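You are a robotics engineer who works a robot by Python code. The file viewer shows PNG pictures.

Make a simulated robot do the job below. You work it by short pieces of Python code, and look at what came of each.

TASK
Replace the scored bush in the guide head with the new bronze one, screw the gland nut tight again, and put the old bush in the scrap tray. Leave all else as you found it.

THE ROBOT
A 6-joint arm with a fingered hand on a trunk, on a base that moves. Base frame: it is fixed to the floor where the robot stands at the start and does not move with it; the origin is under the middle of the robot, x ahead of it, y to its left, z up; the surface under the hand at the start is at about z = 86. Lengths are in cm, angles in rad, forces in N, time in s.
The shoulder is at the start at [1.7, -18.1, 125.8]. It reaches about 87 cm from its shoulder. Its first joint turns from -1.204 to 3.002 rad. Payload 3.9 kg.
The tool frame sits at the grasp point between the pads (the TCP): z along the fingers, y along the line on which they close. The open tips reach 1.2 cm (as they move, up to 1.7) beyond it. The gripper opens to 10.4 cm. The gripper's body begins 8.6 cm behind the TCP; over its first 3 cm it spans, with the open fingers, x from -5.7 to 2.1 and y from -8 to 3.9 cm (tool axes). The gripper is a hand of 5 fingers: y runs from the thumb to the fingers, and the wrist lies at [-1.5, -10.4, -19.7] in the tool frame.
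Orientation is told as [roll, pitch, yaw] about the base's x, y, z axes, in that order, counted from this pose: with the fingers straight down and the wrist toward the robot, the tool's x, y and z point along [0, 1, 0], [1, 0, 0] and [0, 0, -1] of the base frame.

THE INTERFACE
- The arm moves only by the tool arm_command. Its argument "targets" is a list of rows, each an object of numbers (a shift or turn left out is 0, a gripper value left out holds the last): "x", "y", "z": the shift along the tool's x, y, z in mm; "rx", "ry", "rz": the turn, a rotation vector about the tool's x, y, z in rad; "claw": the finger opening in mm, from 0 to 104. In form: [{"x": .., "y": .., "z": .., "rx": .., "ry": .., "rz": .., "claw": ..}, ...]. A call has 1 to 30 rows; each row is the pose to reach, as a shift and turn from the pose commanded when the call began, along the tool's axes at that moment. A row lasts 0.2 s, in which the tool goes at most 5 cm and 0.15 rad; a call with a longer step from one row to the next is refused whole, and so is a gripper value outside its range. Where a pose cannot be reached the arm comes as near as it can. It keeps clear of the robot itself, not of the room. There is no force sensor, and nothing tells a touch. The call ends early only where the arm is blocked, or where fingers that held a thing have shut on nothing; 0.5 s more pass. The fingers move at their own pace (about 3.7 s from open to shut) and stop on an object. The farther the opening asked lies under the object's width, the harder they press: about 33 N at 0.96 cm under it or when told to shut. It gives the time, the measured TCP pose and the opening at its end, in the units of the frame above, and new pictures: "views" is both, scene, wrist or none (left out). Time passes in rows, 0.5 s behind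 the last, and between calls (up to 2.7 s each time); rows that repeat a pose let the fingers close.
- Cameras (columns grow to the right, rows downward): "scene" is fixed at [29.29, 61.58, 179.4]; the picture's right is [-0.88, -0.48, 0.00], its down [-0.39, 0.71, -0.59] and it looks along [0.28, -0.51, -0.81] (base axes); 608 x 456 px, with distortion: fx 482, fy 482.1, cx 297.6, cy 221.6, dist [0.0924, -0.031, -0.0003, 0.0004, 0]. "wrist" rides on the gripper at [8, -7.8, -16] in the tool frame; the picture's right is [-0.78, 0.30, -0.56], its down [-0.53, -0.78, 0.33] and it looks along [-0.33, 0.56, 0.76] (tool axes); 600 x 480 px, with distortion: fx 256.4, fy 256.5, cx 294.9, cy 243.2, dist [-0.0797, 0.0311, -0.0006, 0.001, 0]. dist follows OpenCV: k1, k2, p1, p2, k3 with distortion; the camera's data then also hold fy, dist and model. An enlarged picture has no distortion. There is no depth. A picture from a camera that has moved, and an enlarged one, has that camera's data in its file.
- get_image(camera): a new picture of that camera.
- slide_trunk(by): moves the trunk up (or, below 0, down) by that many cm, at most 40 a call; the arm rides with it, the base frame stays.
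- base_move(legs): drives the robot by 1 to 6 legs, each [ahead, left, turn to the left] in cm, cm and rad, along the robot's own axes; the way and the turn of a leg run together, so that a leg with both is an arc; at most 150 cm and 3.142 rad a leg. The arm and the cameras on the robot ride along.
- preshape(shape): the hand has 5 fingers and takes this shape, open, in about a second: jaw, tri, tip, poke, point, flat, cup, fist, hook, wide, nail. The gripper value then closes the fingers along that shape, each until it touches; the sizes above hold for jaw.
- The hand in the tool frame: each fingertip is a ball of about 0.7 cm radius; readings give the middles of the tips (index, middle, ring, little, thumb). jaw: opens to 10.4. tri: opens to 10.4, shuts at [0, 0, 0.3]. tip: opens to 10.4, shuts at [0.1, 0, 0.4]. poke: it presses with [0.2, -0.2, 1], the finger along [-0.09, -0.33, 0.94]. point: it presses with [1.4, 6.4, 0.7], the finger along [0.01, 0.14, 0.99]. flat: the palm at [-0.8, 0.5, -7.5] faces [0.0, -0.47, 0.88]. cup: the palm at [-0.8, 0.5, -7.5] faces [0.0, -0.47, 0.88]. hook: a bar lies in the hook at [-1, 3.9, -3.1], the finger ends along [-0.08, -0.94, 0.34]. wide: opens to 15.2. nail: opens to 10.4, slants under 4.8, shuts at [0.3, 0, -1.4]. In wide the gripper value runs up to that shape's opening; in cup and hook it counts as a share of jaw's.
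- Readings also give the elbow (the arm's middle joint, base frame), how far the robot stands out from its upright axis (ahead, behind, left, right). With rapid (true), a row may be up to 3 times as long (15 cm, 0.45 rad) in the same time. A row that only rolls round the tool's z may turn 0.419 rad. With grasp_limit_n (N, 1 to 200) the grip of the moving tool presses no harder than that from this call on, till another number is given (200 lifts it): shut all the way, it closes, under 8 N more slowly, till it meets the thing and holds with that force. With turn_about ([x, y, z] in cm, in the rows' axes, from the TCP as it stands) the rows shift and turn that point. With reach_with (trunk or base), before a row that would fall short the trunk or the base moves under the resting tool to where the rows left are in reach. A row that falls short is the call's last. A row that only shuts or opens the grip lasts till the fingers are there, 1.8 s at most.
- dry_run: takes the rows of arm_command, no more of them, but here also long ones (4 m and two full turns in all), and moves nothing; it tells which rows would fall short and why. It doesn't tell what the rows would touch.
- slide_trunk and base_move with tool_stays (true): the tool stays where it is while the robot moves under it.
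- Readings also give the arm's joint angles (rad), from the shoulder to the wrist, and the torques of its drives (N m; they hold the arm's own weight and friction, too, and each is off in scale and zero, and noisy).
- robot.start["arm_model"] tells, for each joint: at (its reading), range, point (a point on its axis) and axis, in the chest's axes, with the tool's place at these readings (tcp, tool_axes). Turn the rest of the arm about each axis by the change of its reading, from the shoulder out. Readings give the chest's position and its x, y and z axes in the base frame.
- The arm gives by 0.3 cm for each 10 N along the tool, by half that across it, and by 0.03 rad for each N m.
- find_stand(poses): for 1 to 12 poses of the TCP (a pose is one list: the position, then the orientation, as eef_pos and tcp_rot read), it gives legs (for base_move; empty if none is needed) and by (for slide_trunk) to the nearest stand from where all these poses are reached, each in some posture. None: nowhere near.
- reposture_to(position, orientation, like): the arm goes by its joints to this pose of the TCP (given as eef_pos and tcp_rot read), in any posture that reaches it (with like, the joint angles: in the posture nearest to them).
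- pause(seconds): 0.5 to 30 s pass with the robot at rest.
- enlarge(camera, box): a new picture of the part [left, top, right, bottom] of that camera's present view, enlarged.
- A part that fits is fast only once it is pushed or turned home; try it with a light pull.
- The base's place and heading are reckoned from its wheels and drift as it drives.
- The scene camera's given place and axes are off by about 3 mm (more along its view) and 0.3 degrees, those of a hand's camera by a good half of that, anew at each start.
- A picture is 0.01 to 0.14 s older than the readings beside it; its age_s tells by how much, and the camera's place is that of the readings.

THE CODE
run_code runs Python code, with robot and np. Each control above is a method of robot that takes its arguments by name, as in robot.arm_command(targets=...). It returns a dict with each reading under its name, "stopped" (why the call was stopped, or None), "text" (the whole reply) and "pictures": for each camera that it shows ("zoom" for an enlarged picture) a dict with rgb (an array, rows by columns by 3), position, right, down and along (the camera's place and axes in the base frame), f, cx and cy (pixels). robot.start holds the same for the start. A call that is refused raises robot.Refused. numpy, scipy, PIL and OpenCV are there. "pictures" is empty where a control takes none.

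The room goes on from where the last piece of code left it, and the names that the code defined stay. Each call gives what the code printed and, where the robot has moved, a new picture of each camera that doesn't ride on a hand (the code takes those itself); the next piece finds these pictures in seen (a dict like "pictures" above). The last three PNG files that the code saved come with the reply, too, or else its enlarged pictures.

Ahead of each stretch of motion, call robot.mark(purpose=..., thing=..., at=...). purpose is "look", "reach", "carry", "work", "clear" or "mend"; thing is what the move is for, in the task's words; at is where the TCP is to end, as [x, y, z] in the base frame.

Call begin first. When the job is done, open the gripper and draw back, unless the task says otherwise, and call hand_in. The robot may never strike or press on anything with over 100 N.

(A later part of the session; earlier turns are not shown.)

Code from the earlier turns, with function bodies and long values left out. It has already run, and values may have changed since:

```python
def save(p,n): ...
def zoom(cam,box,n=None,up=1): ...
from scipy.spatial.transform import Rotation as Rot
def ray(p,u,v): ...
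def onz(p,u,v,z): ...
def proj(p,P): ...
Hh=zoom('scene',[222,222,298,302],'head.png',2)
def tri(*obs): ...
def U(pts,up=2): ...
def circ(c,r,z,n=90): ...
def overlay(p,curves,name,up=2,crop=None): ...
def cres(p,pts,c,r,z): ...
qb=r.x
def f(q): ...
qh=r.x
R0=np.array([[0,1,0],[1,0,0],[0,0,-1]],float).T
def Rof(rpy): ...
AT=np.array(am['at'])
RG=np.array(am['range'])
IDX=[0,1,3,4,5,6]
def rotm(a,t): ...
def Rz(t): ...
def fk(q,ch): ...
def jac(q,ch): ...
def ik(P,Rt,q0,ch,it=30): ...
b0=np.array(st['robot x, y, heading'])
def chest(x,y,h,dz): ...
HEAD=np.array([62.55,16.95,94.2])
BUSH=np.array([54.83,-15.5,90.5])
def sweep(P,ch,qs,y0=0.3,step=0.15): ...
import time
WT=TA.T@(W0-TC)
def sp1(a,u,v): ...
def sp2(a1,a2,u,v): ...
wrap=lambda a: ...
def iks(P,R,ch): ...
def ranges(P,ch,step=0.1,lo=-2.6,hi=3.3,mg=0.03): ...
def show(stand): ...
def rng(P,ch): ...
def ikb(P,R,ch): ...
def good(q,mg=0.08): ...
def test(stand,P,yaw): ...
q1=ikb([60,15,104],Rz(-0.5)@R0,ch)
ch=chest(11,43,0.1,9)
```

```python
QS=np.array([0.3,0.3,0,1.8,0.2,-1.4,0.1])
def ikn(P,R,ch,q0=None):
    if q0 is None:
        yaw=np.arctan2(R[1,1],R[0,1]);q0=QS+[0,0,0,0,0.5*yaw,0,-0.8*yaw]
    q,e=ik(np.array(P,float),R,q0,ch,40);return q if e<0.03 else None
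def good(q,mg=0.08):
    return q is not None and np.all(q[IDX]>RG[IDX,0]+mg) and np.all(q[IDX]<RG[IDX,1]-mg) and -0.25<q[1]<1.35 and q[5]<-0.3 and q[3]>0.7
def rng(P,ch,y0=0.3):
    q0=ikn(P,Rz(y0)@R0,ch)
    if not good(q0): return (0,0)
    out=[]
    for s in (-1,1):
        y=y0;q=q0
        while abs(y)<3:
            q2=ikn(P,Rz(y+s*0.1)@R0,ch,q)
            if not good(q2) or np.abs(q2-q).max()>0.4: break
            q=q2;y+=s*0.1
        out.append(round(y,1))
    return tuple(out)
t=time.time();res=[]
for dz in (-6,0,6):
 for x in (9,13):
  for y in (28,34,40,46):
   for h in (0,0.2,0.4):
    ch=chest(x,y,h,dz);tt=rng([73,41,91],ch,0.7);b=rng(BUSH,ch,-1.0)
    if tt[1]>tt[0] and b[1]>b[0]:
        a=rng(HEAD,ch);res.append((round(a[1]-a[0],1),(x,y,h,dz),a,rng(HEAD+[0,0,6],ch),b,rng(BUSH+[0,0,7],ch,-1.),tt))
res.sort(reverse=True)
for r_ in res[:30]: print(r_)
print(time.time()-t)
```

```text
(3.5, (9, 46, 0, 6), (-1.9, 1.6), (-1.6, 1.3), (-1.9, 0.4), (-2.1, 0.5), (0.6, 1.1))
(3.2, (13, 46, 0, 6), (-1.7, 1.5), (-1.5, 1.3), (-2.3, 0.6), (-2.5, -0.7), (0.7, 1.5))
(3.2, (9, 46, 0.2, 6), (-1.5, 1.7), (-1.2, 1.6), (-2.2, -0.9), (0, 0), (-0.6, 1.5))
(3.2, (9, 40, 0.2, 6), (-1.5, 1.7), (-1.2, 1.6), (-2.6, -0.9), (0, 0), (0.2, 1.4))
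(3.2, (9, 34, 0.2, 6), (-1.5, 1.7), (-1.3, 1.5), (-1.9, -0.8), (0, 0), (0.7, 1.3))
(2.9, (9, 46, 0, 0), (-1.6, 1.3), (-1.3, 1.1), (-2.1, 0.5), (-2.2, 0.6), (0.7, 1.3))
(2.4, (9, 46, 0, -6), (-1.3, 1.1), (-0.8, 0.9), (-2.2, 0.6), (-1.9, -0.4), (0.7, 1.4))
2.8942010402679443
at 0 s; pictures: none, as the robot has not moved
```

```python
res=[]
for dz in (4,7):
 for x in (7,9,11,13):
  for y in (43,46,49):
   for h in (0,0.06,0.12):
    ch=chest(x,y,h,dz);tt=rng([73,41,91],ch,0.7);b=rng(BUSH,ch,-1.3)
    if tt[1]>tt[0] and b[1]>b[0]:
        a=rng(HEAD,ch);res.append((round(a[1]-a[0],1),(x,y,h,dz),a,rng(HEAD+[0,0,6],ch),b,rng(BUSH+[0,0,7],ch,-1.3),tt))
res.sort(reverse=True)
for r_ in res[:60]: print(r_)
for stand in [(11,47,0.06,6)]:
    ch=chest(*stand);print(stand)
    for nm,P,ys in (('head',HEAD,(-1.5,-0.5,0,1.4)),('headup',HEAD+[0,0,6],(-1.2,0,1.1)),('bush',BUSH,(-1.5,-1.2)),('bushup',BUSH+[0,0,5],(-1.5,-1.2)),('tray',[73,41,91],(0.4,0.8,1.2)),('trayup',[73,41,97],(0.4,0.8,1.2))):
        for y in ys:
            q=ikn(P,Rz(y)@R0,ch);print('  ',nm,y,q,test(stand,P,y),None if q is None else fk(q,ch)[2][2].round(0))
    q1=ikn([62,16,102],Rz(-1.0)@R0,ch);print(q1)
    for s in np.linspace(0,1,11):
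        p,R,pts,_=fk(AT+(q1-AT)*s,ch);print(p.round(0),R[:,2].round(2),pts[2].round(0),pts[4].round(0))
```

```text
(3.8, (7, 49, 0.06, 7), (-2.1, 1.7), (-1.7, 1.4), (-1.6, -0.0), (-1.9, 0.2), (-0.1, 1.0))
(3.8, (7, 46, 0, 7), (-2.1, 1.7), (-1.7, 1.4), (-1.7, 0.2), (-1.9, 0.4), (0.5, 0.8))
(3.8, (7, 43, 0, 7), (-2.0, 1.8), (-1.7, 1.4), (-1.9, 0.4), (-2.1, 0.6), (0.7, 0.8))
(3.7, (7, 46, 0.06, 7), (-2.0, 1.7), (-1.6, 1.4), (-1.8, 0.3), (-2.0, 0.5), (0.2, 1.0))
(3.6, (9, 49, 0, 7), (-2.0, 1.6), (-1.7, 1.4), (-1.7, 0.1), (-1.9, 0.3), (0.3, 1.1))
(3.6, (7, 49, 0.12, 7), (-1.9, 1.7), (-1.5, 1.5), (-1.7, 0.1), (-2.0, 0.3), (-0.7, 1.1))
(3.6, (7, 49, 0, 7), (-2.0, 1.6), (-1.8, 1.4), (-1.5, -0.1), (-1.8, 0.2), (0.2, 0.9))
(3.6, (7, 49, 0, 4), (-2.0, 1.6), (-1.6, 1.3), (-1.6, 0.1), (-1.8, 0.2), (0.3, 1.0))
(3.6, (7, 43, 0.06, 7), (-1.9, 1.7), (-1.6, 1.4), (-2.0, 0.5), (-2.2, 0.7), (0.5, 0.9))
(3.5, (9, 49, 0.06, 7), (-1.9, 1.6), (-1.6, 1.4), (-1.8, 0.1), (-2.0, 0.3), (0.0, 1.2))
(3.5, (9, 46, 0, 7), (-1.9, 1.6), (-1.6, 1.4), (-1.9, 0.3), (-2.1, 0.5), (0.6, 1.1))
(3.5, (7, 46, 0.12, 7), (-1.8, 1.7), (-1.5, 1.5), (-1.9, 0.3), (-2.1, -0.5), (-0.2, 1.1))
(3.5, (7, 43, 0.12, 7), (-1.8, 1.7), (-1.5, 1.5), (-2.1, 0.5), (-2.3, -0.6), (0.2, 1.1))
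(3.4, (11, 49, 0.06, 7), (-1.8, 1.6), (-1.5, 1.4), (-2.0, 0.2), (-2.2, -0.6), (0.1, 1.4))
(3.4, (11, 49, 0, 7), (-1.9, 1.5), (-1.6, 1.4), (-1.9, 0.2), (-2.1, 0.4), (0.4, 1.3))
(3.4, (9, 49, 0.12, 7), (-1.8, 1.6), (-1.4, 1.5), (-1.9, 0.2), (-2.1, -0.9), (-0.4, 1.3))
(3.4, (9, 46, 0.12, 7), (-1.7, 1.7), (-1.4, 1.5), (-2.1, 0.4), (-2.3, -0.9), (0.0, 1.3))
(3.4, (9, 46, 0.06, 7), (-1.8, 1.6), (-1.5, 1.4), (-2.0, 0.4), (-2.2, 0.6), (0.3, 1.2))
(3.4, (9, 43, 0.12, 7), (-1.7, 1.7), (-1.4, 1.5), (-2.2, 0.6), (-2.5, -1.0), (0.3, 1.3))
(3.4, (9, 43, 0.06, 7), (-1.8, 1.6), (-1.5, 1.4), (-2.1, 0.6), (-2.4, 0.8), (0.6, 1.2))
(3.4, (7, 49, 0.06, 4), (-1.8, 1.6), (-1.5, 1.3), (-1.7, 0.1), (-1.9, 0.3), (-0.1, 1.1))
(3.4, (7, 46, 0, 4), (-1.9, 1.5), (-1.6, 1.3), (-1.8, 0.3), (-2.0, 0.5), (0.5, 1.0))
(3.3, (13, 49, 0.12, 7), (-1.6, 1.7), (-1.3, 1.6), (-2.2, -0.4), (0, 0), (-0.1, 1.7))
(3.3, (13, 49, 0.06, 7), (-1.7, 1.6), (-1.4, 1.5), (-2.1, 0.3), (-2.3, -1.0), (0.2, 1.6))
(3.3, (13, 49, 0, 7), (-1.8, 1.5), (-1.5, 1.4), (-2.0, 0.3), (-2.3, 0.5), (0.4, 1.5))
(3.3, (13, 46, 0.12, 7), (-1.6, 1.7), (-1.3, 1.6), (-2.4, -0.7), (0, 0), (0.2, 1.7))
(3.3, (13, 46, 0.06, 7), (-1.7, 1.6), (-1.4, 1.5), (-2.3, 0.6), (-2.5, -1.1), (0.5, 1.6))
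(3.3, (13, 46, 0, 7), (-1.8, 1.5), (-1.5, 1.4), (-2.2, 0.5), (-2.4, -0.5), (0.7, 1.5))
(3.3, (13, 43, 0.12, 7), (-1.6, 1.7), (-1.3, 1.6), (-2.6, -0.8), (0, 0), (0.5, 1.7))
(3.3, (13, 43, 0.06, 7), (-1.7, 1.6), (-1.4, 1.5), (-2.5, 0.8), (-2.0, -1.1), (0.7, 1.6))
(3.3, (11, 49, 0.12, 7), (-1.7, 1.6), (-1.3, 1.5), (-2.1, 0.3), (-2.3, -1.2), (-0.2, 1.5))
(3.3, (11, 46, 0.12, 7), (-1.6, 1.7), (-1.3, 1.5), (-2.2, 0.5), (-2.4, -1.2), (0.1, 1.5))
(3.3, (11, 46, 0.06, 7), (-1.7, 1.6), (-1.5, 1.4), (-2.1, 0.5), (-2.4, -0.8), (0.4, 1.4))
(3.3, (11, 46, 0, 7), (-1.8, 1.5), (-1.6, 1.4), (-2.1, 0.4), (-2.3, 0.6), (0.6, 1.3))
(3.3, (11, 43, 0.12, 7), (-1.6, 1.7), (-1.4, 1.5), (-2.4, 0.8), (-2.1, -1.2), (0.4, 1.5))
(3.3, (11, 43, 0.06, 7), (-1.7, 1.6), (-1.5, 1.4), (-2.3, 0.7), (-2.2, -0.8), (0.6, 1.4))
(3.3, (9, 49, 0, 4), (-1.8, 1.5), (-1.5, 1.3), (-1.8, 0.2), (-2.0, 0.3), (0.3, 1.2))
(3.3, (9, 46, 0, 4), (-1.8, 1.5), (-1.5, 1.3), (-2.0, 0.4), (-2.2, 0.6), (0.6, 1.2))
(3.3, (7, 49, 0.12, 4), (-1.7, 1.6), (-1.4, 1.4), (-1.8, 0.2), (-2.0, -0.7), (-0.5, 1.2))
(3.3, (7, 46, 0.12, 4), (-1.7, 1.6), (-1.4, 1.4), (-2.0, 0.4), (-2.2, -0.9), (-0.1, 1.2))
(3.3, (7, 46, 0.06, 4), (-1.8, 1.5), (-1.5, 1.3), (-1.9, 0.4), (-2.1, 0.5), (0.2, 1.1))
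(3.2, (13, 49, 0, 4), (-1.7, 1.5), (-1.4, 1.3), (-2.1, 0.4), (-2.3, -0.7), (0.5, 1.6))
(3.2, (9, 49, 0.12, 4), (-1.6, 1.6), (-1.3, 1.4), (-2.0, 0.3), (-2.2, -1.1), (-0.3, 1.4))
(3.2, (9, 49, 0.06, 4), (-1.7, 1.5), (-1.4, 1.4), (-1.9, 0.2), (-2.1, 0.4), (0.1, 1.3))
(3.2, (9, 46, 0.12, 4), (-1.6, 1.6), (-1.3, 1.4), (-2.2, 0.5), (-2.3, -1.1), (0.0, 1.4))
(3.2, (9, 46, 0.06, 4), (-1.7, 1.5), (-1.4, 1.3), (-2.1, 0.5), (-2.3, -0.6), (0.3, 1.3))
(3.2, (9, 43, 0.12, 4), (-1.6, 1.6), (-1.3, 1.4), (-2.3, -0.5), (-2.0, -1.1), (0.3, 1.4))
(3.2, (9, 43, 0.06, 4), (-1.7, 1.5), (-1.4, 1.3), (-2.2, 0.7), (-2.1, -0.7), (0.6, 1.3))
(3.2, (7, 43, 0.12, 4), (-1.6, 1.6), (-1.4, 1.4), (-2.2, 0.6), (-2.3, -0.9), (0.2, 1.2))
(3.2, (7, 43, 0.06, 4), (-1.7, 1.5), (-1.5, 1.3), (-2.1, 0.6), (-2.3, 0.8), (0.5, 1.1))
(3.1, (13, 49, 0.06, 4), (-1.6, 1.5), (-1.2, 1.4), (-2.2, 0.4), (-2.4, -1.2), (0.2, 1.7))
(3.1, (11, 49, 0.12, 4), (-1.5, 1.6), (-1.2, 1.5), (-2.2, -0.7), (-2.3, -1.3), (-0.2, 1.6))
(3.1, (11, 49, 0.06, 4), (-1.6, 1.5), (-1.3, 1.4), (-2.1, 0.3), (-2.3, -0.9), (0.1, 1.5))
(3.1, (11, 49, 0, 4), (-1.7, 1.4), (-1.4, 1.3), (-2.0, 0.3), (-2.2, 0.5), (0.4, 1.4))
(3.1, (11, 46, 0.12, 4), (-1.5, 1.6), (-1.2, 1.5), (-2.3, -0.8), (0, 0), (0.2, 1.6))
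(3.1, (11, 46, 0.06, 4), (-1.6, 1.5), (-1.3, 1.4), (-2.3, 0.6), (-2.4, -1.0), (0.4, 1.5))
(3.1, (11, 46, 0, 4), (-1.7, 1.4), (-1.4, 1.3), (-2.2, 0.5), (-2.3, 0.7), (0.7, 1.4))
(3.1, (11, 43, 0.12, 4), (-1.5, 1.6), (-1.2, 1.5), (-2.5, -0.9), (-1.9, -1.3), (0.4, 1.6))
(3.1, (11, 43, 0.06, 4), (-1.6, 1.5), (-1.3, 1.4), (-2.4, 0.8), (-1.9, -1.0), (0.7, 1.5))
(3.0, (13, 49, 0.12, 4), (-1.4, 1.6), (-1.0, 1.5), (-2.3, -1.1), (0, 0), (0.0, 1.8))
(11, 47, 0.06, 6)
   head -1.5 [ 0.493 -0.005  0.     1.42  -0.674 -1.814  1.365] ([], 0.0) [ 32.  30. 104.]
   head -0.5 [ 0.261  0.174  0.     1.812 -0.159 -1.493  0.53 ] ([], 0.0) [ 25.  24. 101.]
   head 0 [ 0.21   0.375  0.     1.876  0.305 -1.4    0.162] ([], 0.0) [ 23.  18. 102.]
   head 1.4 [ 0.555  0.523  0.     1.401  1.14  -1.794 -1.232] ([[7.5, 0.0, 0.0]], 0.0) [ 32.  14. 109.]
   headup -1.2 [ 0.492  0.018  0.     1.649 -0.615 -1.829  1.   ] ([], 0.0) [ 32.  30. 104.]
   headup 0 [ 0.289  0.425  0.     1.975  0.359 -1.567  0.208] ([], 0.0) [ 25.  16. 104.]
   headup 1.1 [ 0.486  0.629  0.     1.663  1.187 -1.69  -0.805] ([], 0.0) [ 30.  11. 109.]
   bush -1.5 [ 0.272  0.755  0.     1.22   0.096 -1.409  1.375] ([], -10.0) [ 24.   7. 109.]
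   bush -1.2 [ 0.12   0.856  0.     1.337  0.255 -1.233  1.202] ([], -10.0) [ 20.   5. 111.]
   bushup -1.5 [ 0.264  0.837  0.     1.346  0.176 -1.531  1.374] ([], -10.0) [ 24.   5. 111.]
   bushup -1.2 [ 0.084  0.973  0.     1.463  0.364 -1.331  1.243] ([[0.0, -7.5, 0.0]], 0.0) [ 20.   2. 113.]
   tray 0.4 [ 0.587 -0.216  0.     1.288 -0.012 -1.234 -0.287] ([], -10.0) [ 33.  37. 106.]
   tray 0.8 [ 0.668 -0.126  0.     1.211  0.302 -1.352 -0.684] ([], -10.0) [ 36.  35. 107.]
   tray 1.2 [ 0.812 -0.066  0.     0.992  0.524 -1.473 -1.074] ([], -20.0) [ 39.  33. 111.]
   trayup 0.4 [ 0.638 -0.233  0.     1.401 -0.029 -1.398 -0.275] ([], -10.0) [ 35.  38. 107.]
   trayup 0.8 [ 0.712 -0.136  0.     1.332  0.286 -1.507 -0.627] ([], -10.0) [ 37.  35. 108.]
   trayup 1.2 [ 0.836 -0.071  0.     1.142  0.518 -1.622 -0.985] ([[7.5, 0.0, 0.0]], 0.0) [ 40.  33. 111.]
[ 0.461  0.081  0.     1.779 -0.488 -1.824  0.815]
[ 68.   5. 113.] [-0. -0. -1.] [ 30.   6. 149.] [ 57.   3. 133.]
[ 65.   0. 112.] [-0.01 -0.03 -1.  ] [ 26.   1. 145.] [ 55.  -1. 132.]
[ 63.  -4. 110.] [-0.01 -0.06 -1.  ] [ 22.  -2. 140.] [ 52.  -4. 130.]
[ 61.  -7. 108.] [-0.01 -0.09 -1.  ] [ 19.  -3. 134.] [ 50.  -5. 127.]
[ 60.  -8. 105.] [ 0.   -0.12 -0.99] [ 18.  -3. 127.] [ 49.  -5. 124.]
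[ 60.  -7. 102.] [ 0.01 -0.14 -0.99] [ 18.  -1. 120.] [ 49.  -3. 121.]
[ 60.  -5. 100.] [ 0.01 -0.14 -0.99] [ 19.   2. 113.] [ 50.   1. 119.]
[61. -2. 99.] [ 0.01 -0.13 -0.99] [ 21.   7. 108.] [ 51.   5. 117.]
[62.  3. 98.] [ 0.01 -0.11 -0.99] [ 24.  13. 105.] [ 53.  11. 117.]
[ 62.   9. 100.] [ 0.01 -0.06 -1.  ] [ 28.  20. 103.] [ 54.  17. 119.]
[ 62.  16. 102.] [-0. -0. -1.] [ 31.  28. 103.] [ 55.  24. 122.]
at 0 s; pictures: scene
```

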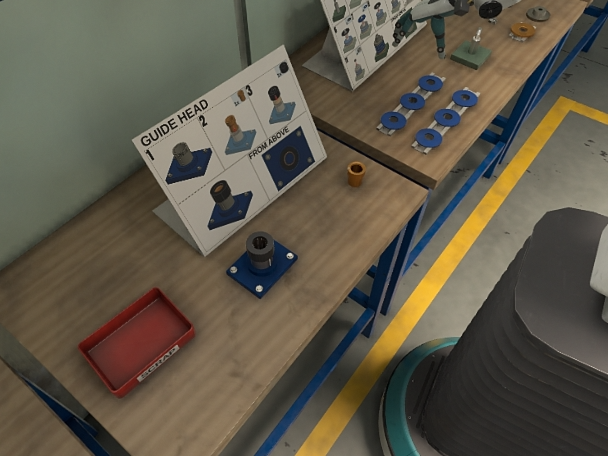

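```python
robot.mark(purpose='reach',thing='gland nut',at=[62.5,17,94.2])
r=robot.slide_trunk(by=5);print(r['text'])
r=robot.base_move(legs=[[13.6,45.9,0.056]]);print(r['text']);last=r
```

```text
clock: 1.3
eef_pos: [54.17, -45.38, 111.39]
tcp_rot: [0.002, 0.004, 0.002]
gripper_width: 10.38
shape: jaw
fingertips: [[0.62, 5.8, 0.38], [-1.08, 5.96, 0.44], [-2.85, 5.89, 0.01], [-4.33, 5.69, -1.96], [-0.02, -5.95, 0.21]]
joint angles: [-0.62, 2.365, 0.0, 1.693, 1.988, -0.23, 0.389]
joint torques: [19.32, 13.23, 0.99, -6.29, -0.36, 0.84, -0.04]
elbow: [17.36, -41.55, 148.25]
trunk travel left (down, up): [-41.2, 4.5]
robot x, y, heading: [-0.17, -0.31, 0.004]
stands out: [61.8, 28.4, 28.4, 51.7]
chest position: [-2.74, -0.58, 130.89]
chest axes: [[1.0, 0.0, -0.0076], [0.0, 1.0, 0.0039], [0.0076, -0.0039, 1.0]]
clock: 4.6
eef_pos: [69.09, 4.19, 111.62]
tcp_rot: [0.002, 0.005, 0.063]
gripper_width: 10.38
shape: jaw
fingertips: [[0.62, 5.8, 0.38], [-1.08, 5.96, 0.44], [-2.85, 5.89, 0.01], [-4.33, 5.69, -1.96], [-0.02, -5.95, 0.21]]
joint angles: [-0.618, 2.368, 0.0, 1.691, 2.011, -0.232, 0.368]
joint torques: [18.78, 12.45, 1.38, -6.66, -0.5, 0.94, -0.08]
elbow: [32.05, 5.63, 148.5]
trunk travel left (down, up): [-41.2, 4.5]
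robot x, y, heading: [12.26, 45.98, 0.064]
stands out: [61.8, 30.2, 28.4, 51.6]
chest position: [9.63, 45.59, 131.02]
chest axes: [[0.9981, 0.0605, -0.0077], [-0.0605, 0.9982, 0.0029], [0.0079, -0.0024, 1.0]]
at 5 s; pictures: scene
```

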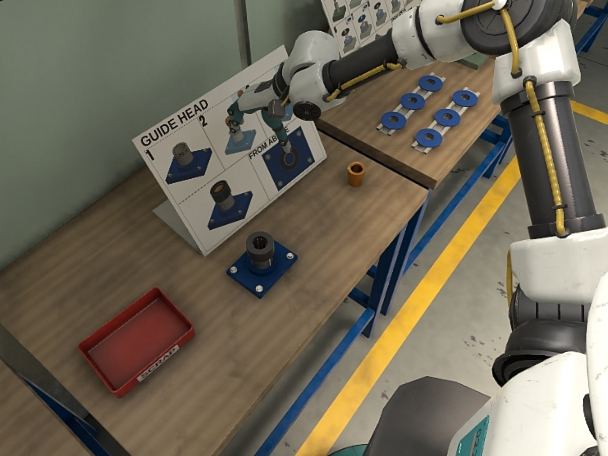

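```python
def pose(r=None):
    r=r or last;return np.array(r['eef_pos'],float),Rof(r['tcp_rot'])
def chof(r=None):
    r=r or last;return (np.array(r['chest position']),np.array(r['chest axes']).T)
def tips(r=None):
    r=r or last;p,R=pose(r);return p+np.array(r['fingertips'])@R.T
def wrist(n=None):
    p=robot.get_image(camera='wrist')['pictures']['wrist']
    if n: save(p,n)
    return p
w1=wrist()
def headcurves(c,dz=0): return [circ(c,qh[2],qh[3]+dz,40),circ(c,qh[2],qh[4]+dz,40),circ(c,qh[7],87.4+dz,40)]
overlay(w1,headcurves(qh[:2])+[circ(qb[:2],qb[2],qb[3],30),[[64.6,-19.3,86.2],[75.3,20.5,86]]],'w.png')
zh=zoom('scene',[215,90,315,165]);overlay(zh,[tips()],'z.png')
ch=chof()
q1=ikn([62,16.5,104],Rz(-1.0)@R0,ch);print(q1);qa=np.array(last['joint angles'])
for s in np.linspace(0,1,11):
    p,R,pts,_=fk(qa+(q1-qa)*s,ch);print(p.round(0),R[:,2].round(2),pts[2].round(0),pts[4].round(0))
```

```text
[ 0.486  0.036  0.     1.822 -0.549 -1.895  0.762]
[ 69.   5. 112.] [-0. -0. -1.] [ 32.   6. 149.] [ 59.   2. 132.]
[ 66.  -1. 111.] [-0.03 -0.03 -1.  ] [ 28.   1. 145.] [ 56.  -2. 131.]
[ 63.  -5. 109.] [-0.04 -0.06 -1.  ] [ 23.  -3. 140.] [ 53.  -5. 129.]
[ 61.  -7. 106.] [-0.04 -0.09 -0.99] [ 20.  -4. 133.] [ 51.  -6. 127.]
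[ 60.  -8. 104.] [-0.04 -0.12 -0.99] [ 19.  -4. 126.] [ 50.  -6. 123.]
[ 60.  -8. 101.] [-0.03 -0.15 -0.99] [ 19.  -2. 119.] [ 50.  -4. 121.]
[61. -5. 99.] [-0.02 -0.16 -0.99] [ 20.   1. 113.] [ 51.   0. 118.]
[62. -2. 98.] [-0.01 -0.15 -0.99] [ 22.   6. 107.] [ 52.   5. 117.]
[62.  3. 99.] [-0.01 -0.13 -0.99] [ 26.  13. 104.] [ 53.  11. 118.]
[ 63.   9. 101.] [-0.   -0.08 -1.  ] [ 29.  20. 102.] [ 55.  18. 120.]
[ 62.  16. 104.] [-0.  0. -1.] [ 33.  28. 103.] [ 55.  24. 124.]
at 5 s; pictures: w.png, z.png
```

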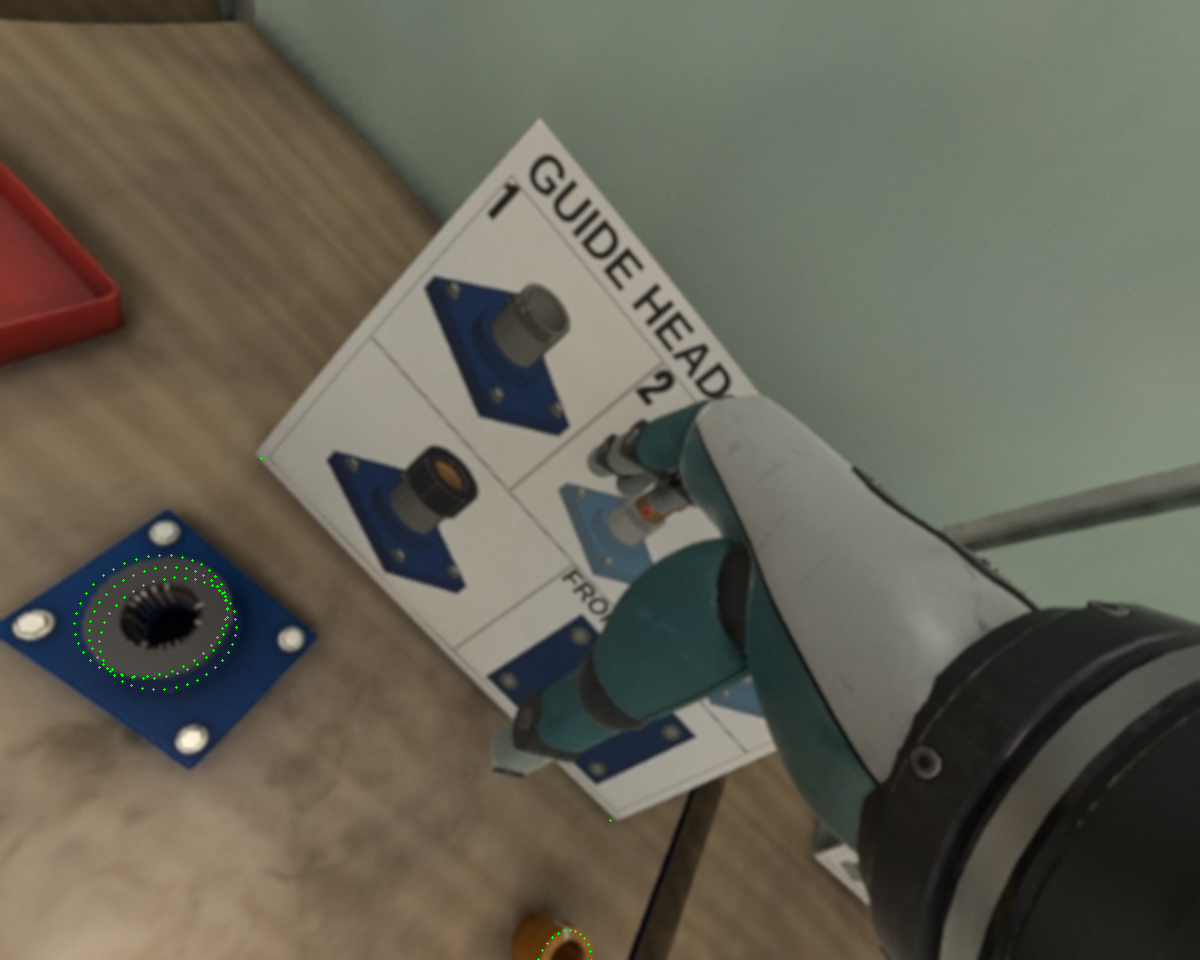

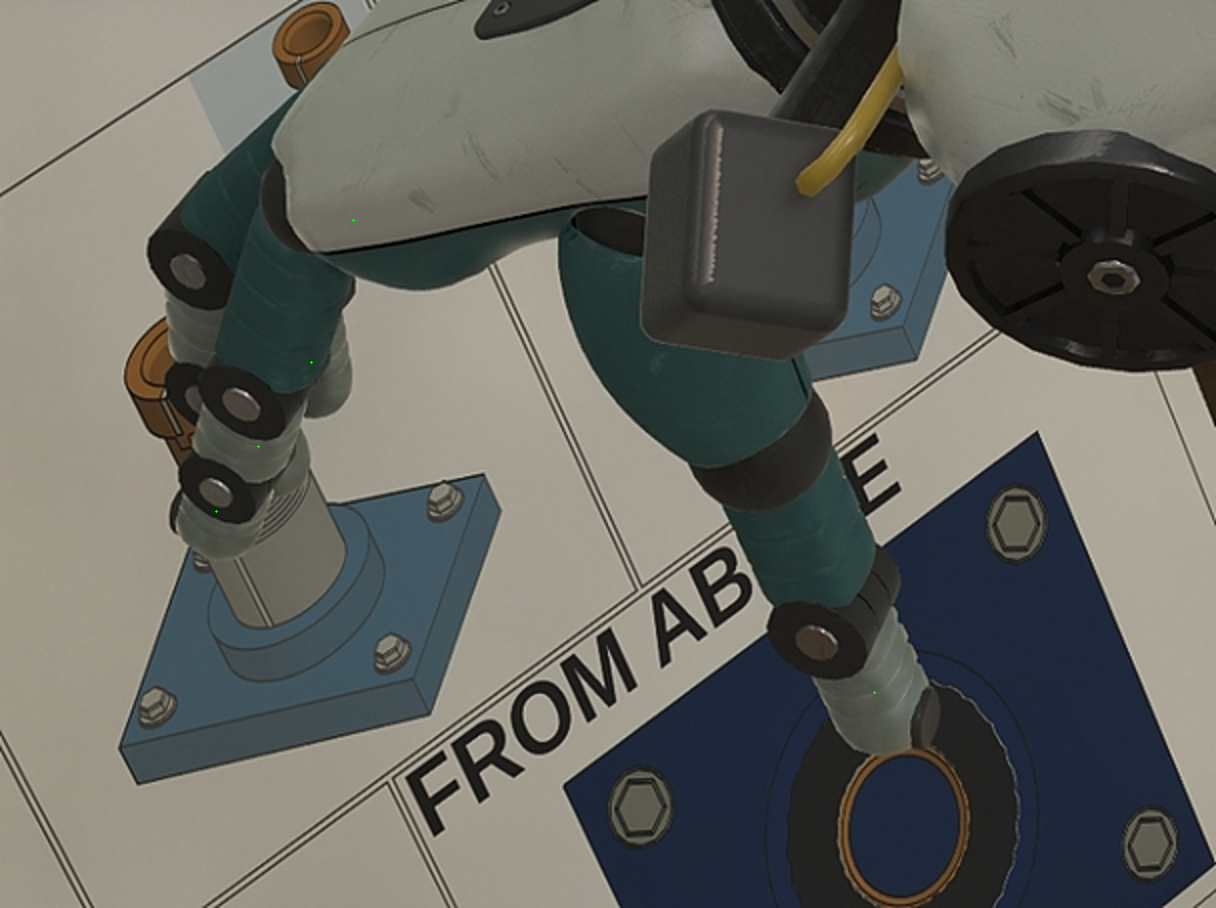

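```python
robot.mark(purpose='reach',thing='gland nut',at=[62.3,16.8,104])
r=robot.preshape(shape='tri');print(r['fingertips'])
q1=ikn([62.3,16.8,104],Rz(-1.0)@R0,ch)
last=robot.reposture_to(position=[62.3,16.8,104],orientation=[0,0,-1.0],like=[float(v) for v in q1]);print(last['text'])
w2=wrist();overlay(w2,headcurves(qh[:2])+[tips()],'w.png')
```

```text
[[0.86, 5.76, 0.3], [-0.85, 5.93, 0.43], [-2.49, -0.85, -5.11], [-3.71, -0.91, -5.44], [-0.02, -5.95, 0.21]]
clock: 11.4
eef_pos: [62.27, 16.75, 103.86]
tcp_rot: [0.0, 0.002, -1.0]
gripper_width: 10.2
shape: tri
fingertips: [[0.86, 5.76, 0.3], [-0.85, 5.93, 0.43], [-2.52, -0.65, -5.53], [-3.57, -0.78, -6.08], [0.0, -6.0, 0.19]]
joint angles: [0.499, 0.017, 0.0, 1.808, -0.567, -1.894, 0.757]
joint torques: [20.02, 3.07, 1.28, 7.67, -0.68, 0.72, -0.04]
elbow: [32.44, 28.76, 103.3]
trunk travel left (down, up): [-41.2, 4.5]
robot x, y, heading: [12.26, 45.97, 0.064]
stands out: [52.9, 30.2, 28.4, 39.9]
chest position: [9.43, 45.72, 130.9]
chest axes: [[0.9981, 0.0605, -0.0074], [-0.0604, 0.9982, 0.0021], [0.0075, -0.0017, 1.0]]
at 11 s; pictures: scene, w.png
```

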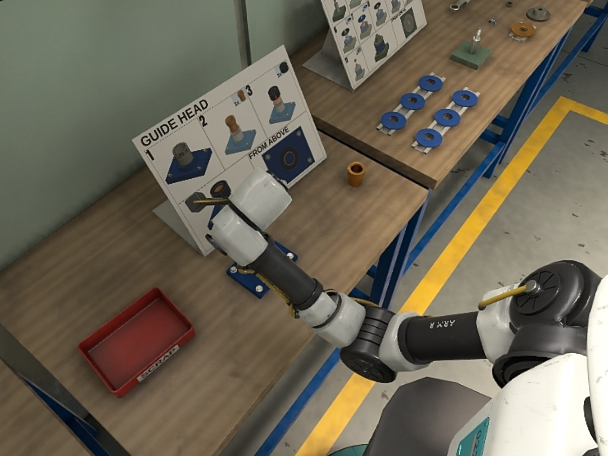

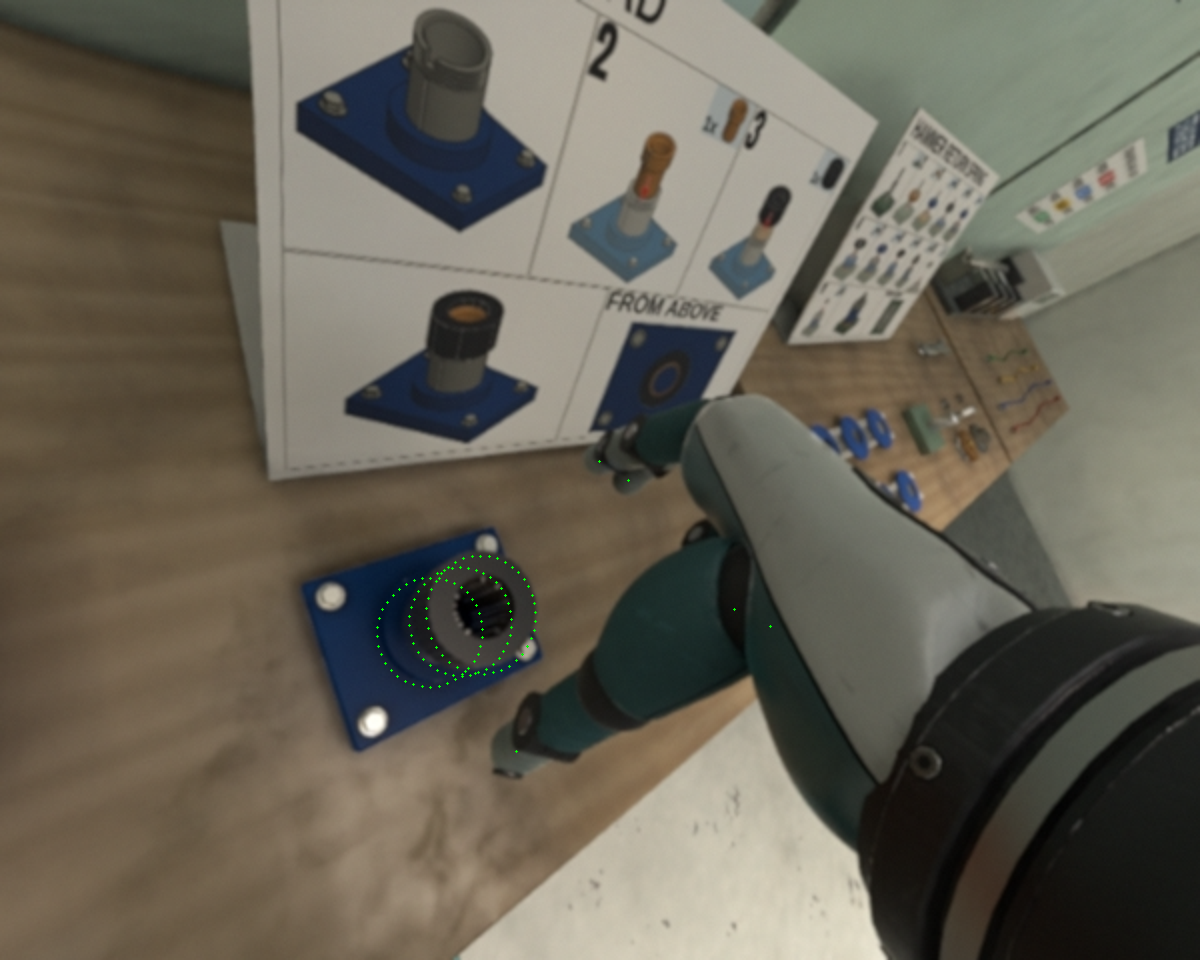

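```python
b1=U([(164,531),(32,624),(190,738),(290,637)]);b2=U([(331,595),(373,720),(525,649),(487,544)]);bs=U([(303,528),(596,742),(949,372)])
for i in range(4):
    print(tri((w1,*b1[i]),(w2,*b2[i])), tri((w1,*b1[i]),(w2,*b2[i]),(Hh,*bs[i])) if i<3 else '', onz(Hh,*bs[i],88) if i<3 else '')
print('nut',tri((w1,*U((160,615))),(w2,*U((484,608)))))
wz2=zoom('wrist',[140,255,290,385]);overlay(wz2,[],'w.png')
CMD=[np.array([62.3,16.8,104.]),Rz(-1.0)@R0];CLAW=[104]
def yawof(R): return np.arctan2(R[1,1],R[0,1])
def mkrows(wps,step=3.0,rstep=0.14):
    # wps: (P, yaw or R, claw or None[, rows])
    P0,Ra=CMD;p,R,c=P0,Ra,CLAW[0];rows=[];poses=[]
    for w in wps:
        P=np.array(w[0],float);Rt=Rz(w[1])@R0 if np.isscalar(w[1]) else w[1];cl=c if w[2] is None else w[2]
        rv=Rot.from_matrix(R.T@Rt).as_rotvec()
        n=w[3] if len(w)>3 else max(1,int(np.ceil(max(np.linalg.norm(P-p)/step,np.linalg.norm(rv)/rstep)-1e-6)))
        for k in range(1,n+1):
            s=k/n;pp=p+(P-p)*s;RR=R@Rot.from_rotvec(rv*s).as_matrix()
            d=Ra.T@(pp-P0)*10;v=Rot.from_matrix(Ra.T@RR).as_rotvec()
            row=dict(x=d[0],y=d[1],z=d[2],rx=v[0],ry=v[1],rz=v[2])
            if w[2] is not None: row['claw']=cl
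            rows.append({a:round(float(b),5) for a,b in row.items()});poses.append((pp,RR))
        p,R,c=P,Rt,cl
    return rows,poses,c
LOG=[]
def brief(r):
    p,R=pose(r);print('t',r['clock'],'pos',p,'rot',r['tcp_rot'],'err',(p-CMD[0]).round(2),'rerr',Rot.from_matrix(R@CMD[1].T).as_rotvec().round(3),'w',r['gripper_width'],'stop',r['stopped'])
    print('   tips',[r['fingertips'][i] for i in (0,1,4)],'q',r['joint angles'],'tau',r['joint torques'],'trunk',r['trunk travel left (down, up)'])
def go(wps,step=3.0,rstep=0.14,**kw):
    global last
    rows,poses,c=mkrows(wps,step,rstep);r=robot.arm_command(targets=rows,**kw);last=r
    CMD[0],CMD[1]=poses[-1];CLAW[0]=c;LOG.append((CMD[0].copy(),CMD[1].copy(),r));brief(r)
    if r['stopped']: print(r['text']);raise RuntimeError('stopped')
    return r
def dry(wps,step=6,rstep=0.3):
    print(robot.dry_run(targets=mkrows(wps,step,rstep)[0])['text'])
dry([(HEAD,-1.5,None),(HEAD,0,None),(HEAD,1.5,None),(HEAD+[0,0,5],1.3,None)])
dry([(HEAD+[0,0,6],0.8,None),([73,41,98],0.8,None),([73,41,90.8],0.8,None)])
dry([(BUSH+[0,0,6],-1.4,None),(BUSH,-1.4,None),(BUSH+[0,0,4],-1.4,None),([58,1,99],-0.3,None),(HEAD+[0,0,6],1.1,None)])
```

```text
(array([67.25 , 21.187, 87.871]), [array([ 0.7, -0.5]), array([0.2, 0.8])]) (array([67.285, 21.22 , 87.701]), [array([ 0.8, -0.5]), array([-0.4,  0.9]), array([ 1.5, -1.1])]) [67.187 21.411 88.   ]
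(array([59.951, 22.443, 87.757]), [array([ 1.4, -0.8]), array([0.2, 1. ])]) (array([59.953, 22.47 , 87.645]), [array([ 1.5, -0.8]), array([-0.2,  1.1]), array([ 1.2, -0.9])]) [59.853 22.667 88.   ]
(array([58.117, 12.28 , 87.735]), [array([ 0.3, -0.3]), array([0.1, 0.3])]) (array([58.11 , 12.271, 87.727]), [array([ 0.4, -0.2]), array([0.1, 0.3]), array([-0.3, -0. ])]) [58.014 12.405 88.   ]
(array([65.495, 11.046, 88.019]), [array([ 0.7, -0.7]), array([0.2, 0.8])])  
nut (array([62.615, 16.77 , 95.473]), [array([ 0.9, -0.6]), array([0.2, 0.8])])
every row is in reach
fingertips at the last pose, as now bent (base frame): [[63.3, 22.8, 98.9], [65.0, 22.4, 98.8], [64.8, 15.6, 104.7], [65.8, 15.2, 105.3], [60.9, 11.2, 99.0]]
every row is in reach
fingertips at the last pose, as now bent (base frame): [[76.5, 45.7, 90.5], [77.8, 44.6, 90.4], [74.3, 38.8, 96.3], [75.0, 37.9, 96.9], [68.8, 36.7, 90.6]]
every row is in reach
fingertips at the last pose, as now bent (base frame): [[64.5, 22.5, 99.9], [66.0, 21.8, 99.8], [64.5, 15.2, 105.7], [65.4, 14.6, 106.3], [59.8, 11.6, 100.0]]
at 11 s; pictures: scene, w.png
```

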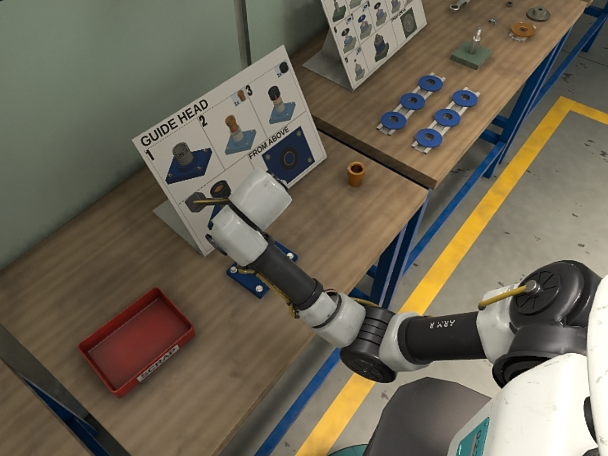

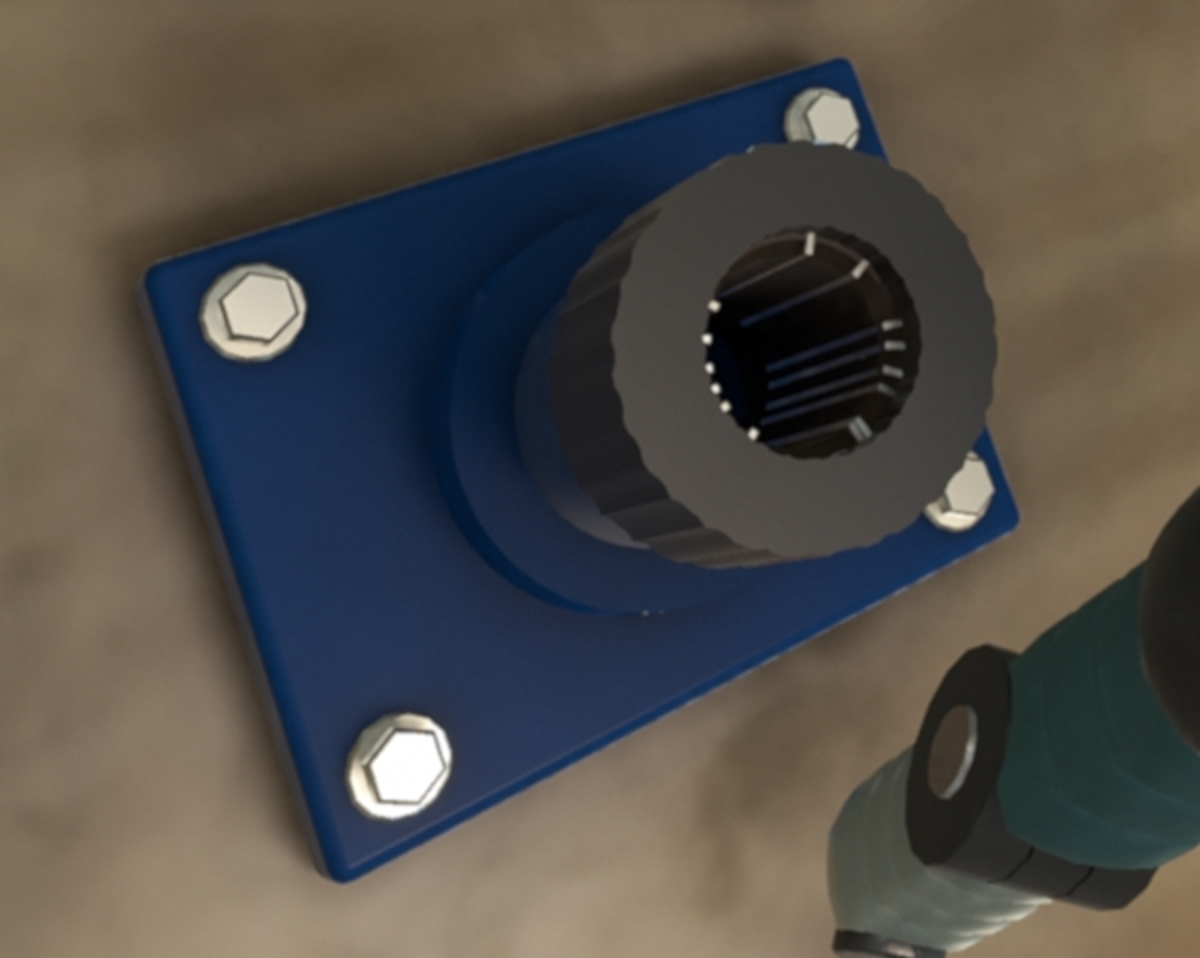

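```python
HX=np.array([62.68,16.75])
def hp(z,d=(0,0)): return np.array([HX[0]+d[0],HX[1]+d[1],z])
robot.mark(purpose='reach',thing='gland nut',at=list(hp(94.4)))
go([(hp(98),-1.3,80),(hp(94.4),-1.5,80)],step=2.2)
wz3=zoom('wrist',[190,230,350,380]);overlay(wz3,[circ(HX,2.9,95.45),circ(HX,2.9,92.55),circ(HX,1.63,95.45),tips()],'w.png')
```

```text
t 13.5 pos [62.6  16.64 94.34] rot [-0.003, 0.0, -1.497] err [-0.08 -0.11 -0.06] rerr [-0.     0.003  0.003] w 7.89 stop None
   tips [[0.94, 4.62, 0.35], [-0.94, 4.73, 0.41], [0.01, -4.82, 0.36]] q [0.475, -0.03, 0.0, 1.463, -0.705, -1.85, 1.34] tau [19.42, 0.86, 1.12, 9.46, -1.09, 0.1, -0.15] trunk [-41.2, 4.5]
at 14 s; pictures: scene, w.png
```

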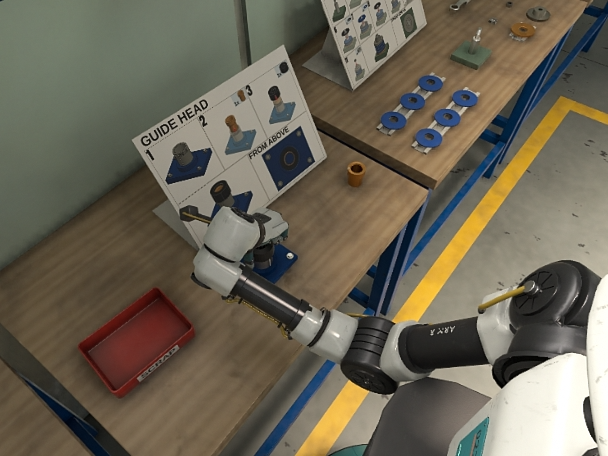

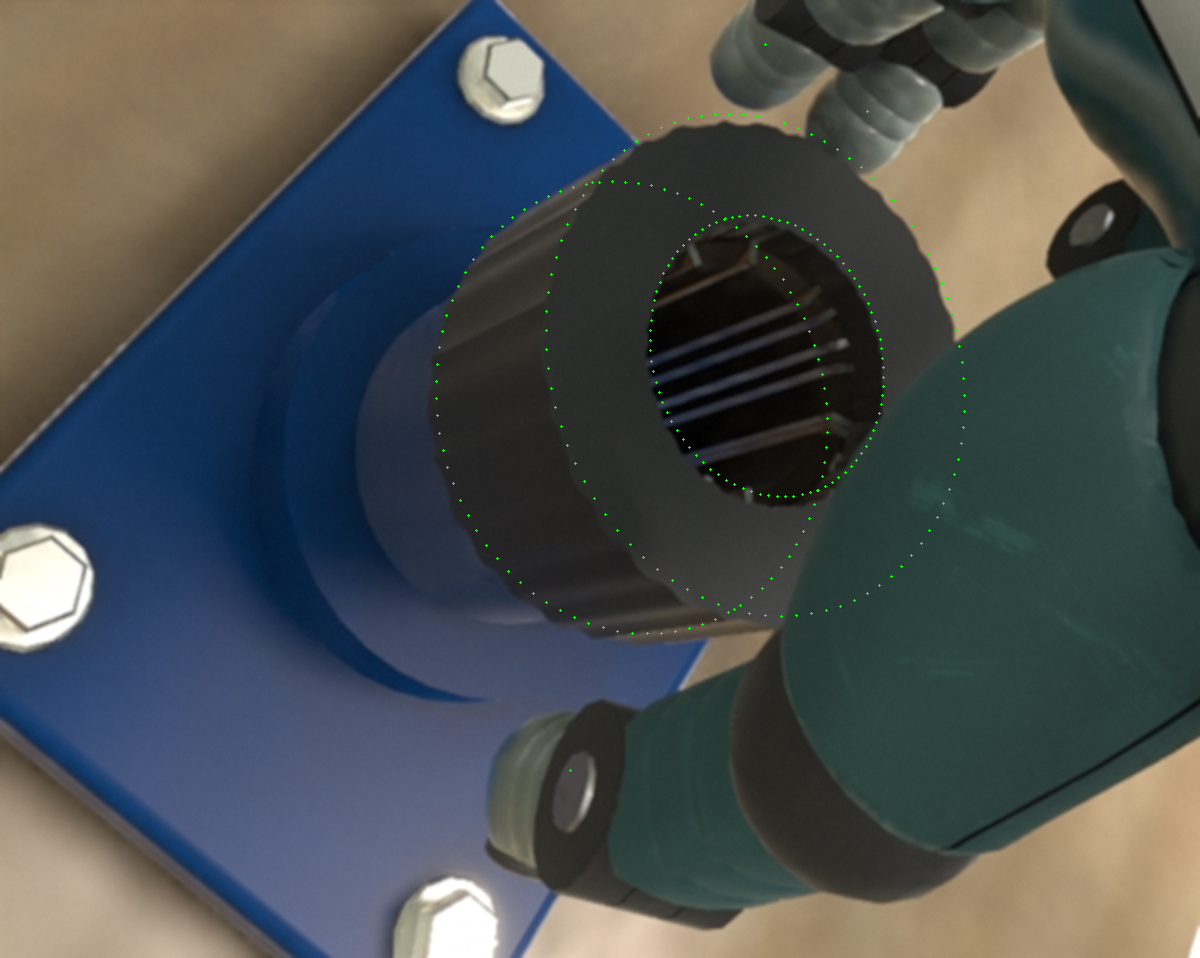

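```python
def grip(c,n=1,**kw): return go([(CMD[0],CMD[1],c,n)],**kw)
def cen(r=None):
    r=r or last;T=np.array(r['fingertips'])[[0,1,4]]
    A=2*(T[1:,:2]-T[0,:2]);b=(T[1:,:2]**2).sum(1)-(T[0,:2]**2).sum();c=np.linalg.solve(A,b)
    p,R=pose(r);print('   grip centre tool',c,'r',round(np.linalg.norm(T[0,:2]-c),3),'world',p+R@[c[0],c[1],T[:,2].mean()]);return c
robot.mark(purpose='work',thing='gland nut',at=list(hp(94.5)))
grip(0,2);cen()
wz4=zoom('wrist',[190,230,350,380]);overlay(wz4,[circ(HX,2.9,95.45),circ(HX,2.9,92.55),circ(HX,1.63,95.45),tips()],'w.png')
```

```text
t 15.7 pos [62.63 16.69 94.35] rot [-0.003, 0.002, -1.497] err [-0.05 -0.06 -0.05] rerr [0.002 0.003 0.003] w 4.25 stop None
   tips [[0.87, 3.25, 0.35], [-0.85, 3.09, 0.44], [-0.04, -3.32, 0.31]] q [0.475, -0.03, 0.0, 1.461, -0.705, -1.85, 1.34] tau [21.12, 3.94, 1.01, 8.91, -1.07, 0.37, 0.11] trunk [-41.2, 4.5]
   grip centre tool [ 0.307 -0.02 ] r 3.318 world [62.933 16.733 93.982]
at 16 s; pictures: scene, w.png
```

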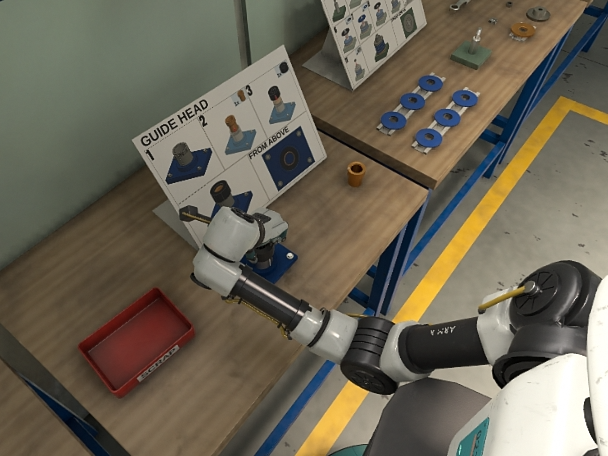

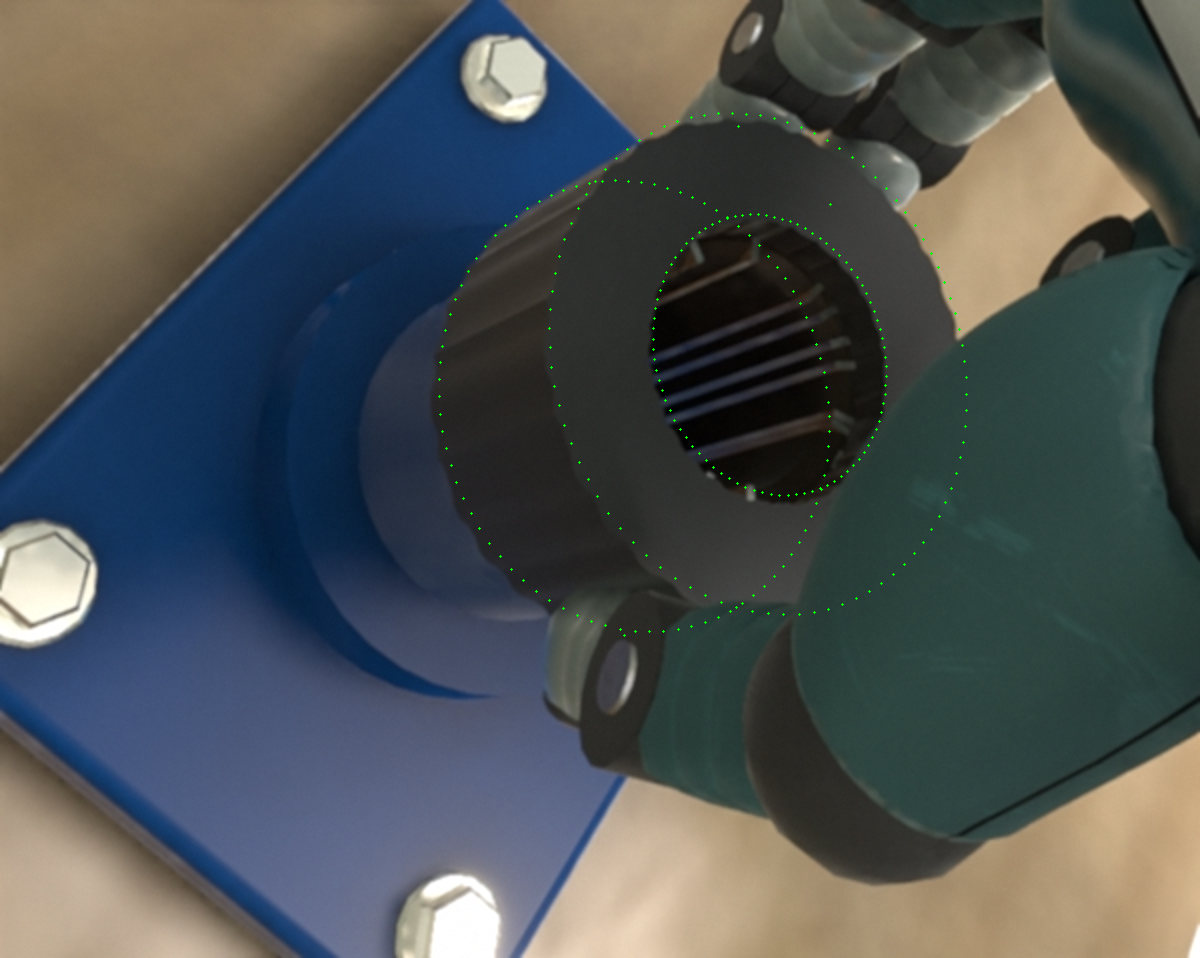

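```python
go([(hp(94.55),1.4,None)])
cen()
WB=[190,230,350,380]
def nutpic(dz=0,n='w.png'):
    z=zoom('wrist',WB);overlay(z,[circ(HX,2.9,95.45+dz),circ(HX,2.9,92.55+dz),circ(HX,1.63,95.45+dz),circ(HX,2.31,88.55),tips()],n);return z
wz5=nutpic()
SB=[222,222,298,302]
def scenepic(dz=0,n='s.png'):
    z=zoom('scene',SB);overlay(z,[circ(qh[:2],qh[2],qh[3]+dz),circ(qh[:2],qh[2],qh[4]+dz)],n);return z
sz5=scenepic()
```

```text
t 20.5 pos [62.83 16.58 94.5 ] rot [-0.001, -0.003, 1.401] err [ 0.15 -0.17 -0.05] rerr [ 0.003 -0.001  0.001] w 4.14 stop None
   tips [[0.83, 3.06, 0.43], [-0.87, 2.89, 0.43], [0.04, -3.24, 0.3]] q [0.518, 0.527, 0.0, 1.485, 1.159, -1.808, -1.166] tau [18.61, 8.29, 1.0, 9.76, 0.6, -0.3, 0.2] trunk [-41.2, 4.5]
   grip centre tool [ 0.285 -0.071] r 3.178 world [62.538 16.559 94.113]
at 21 s; pictures: scene, w.png, s.png
```

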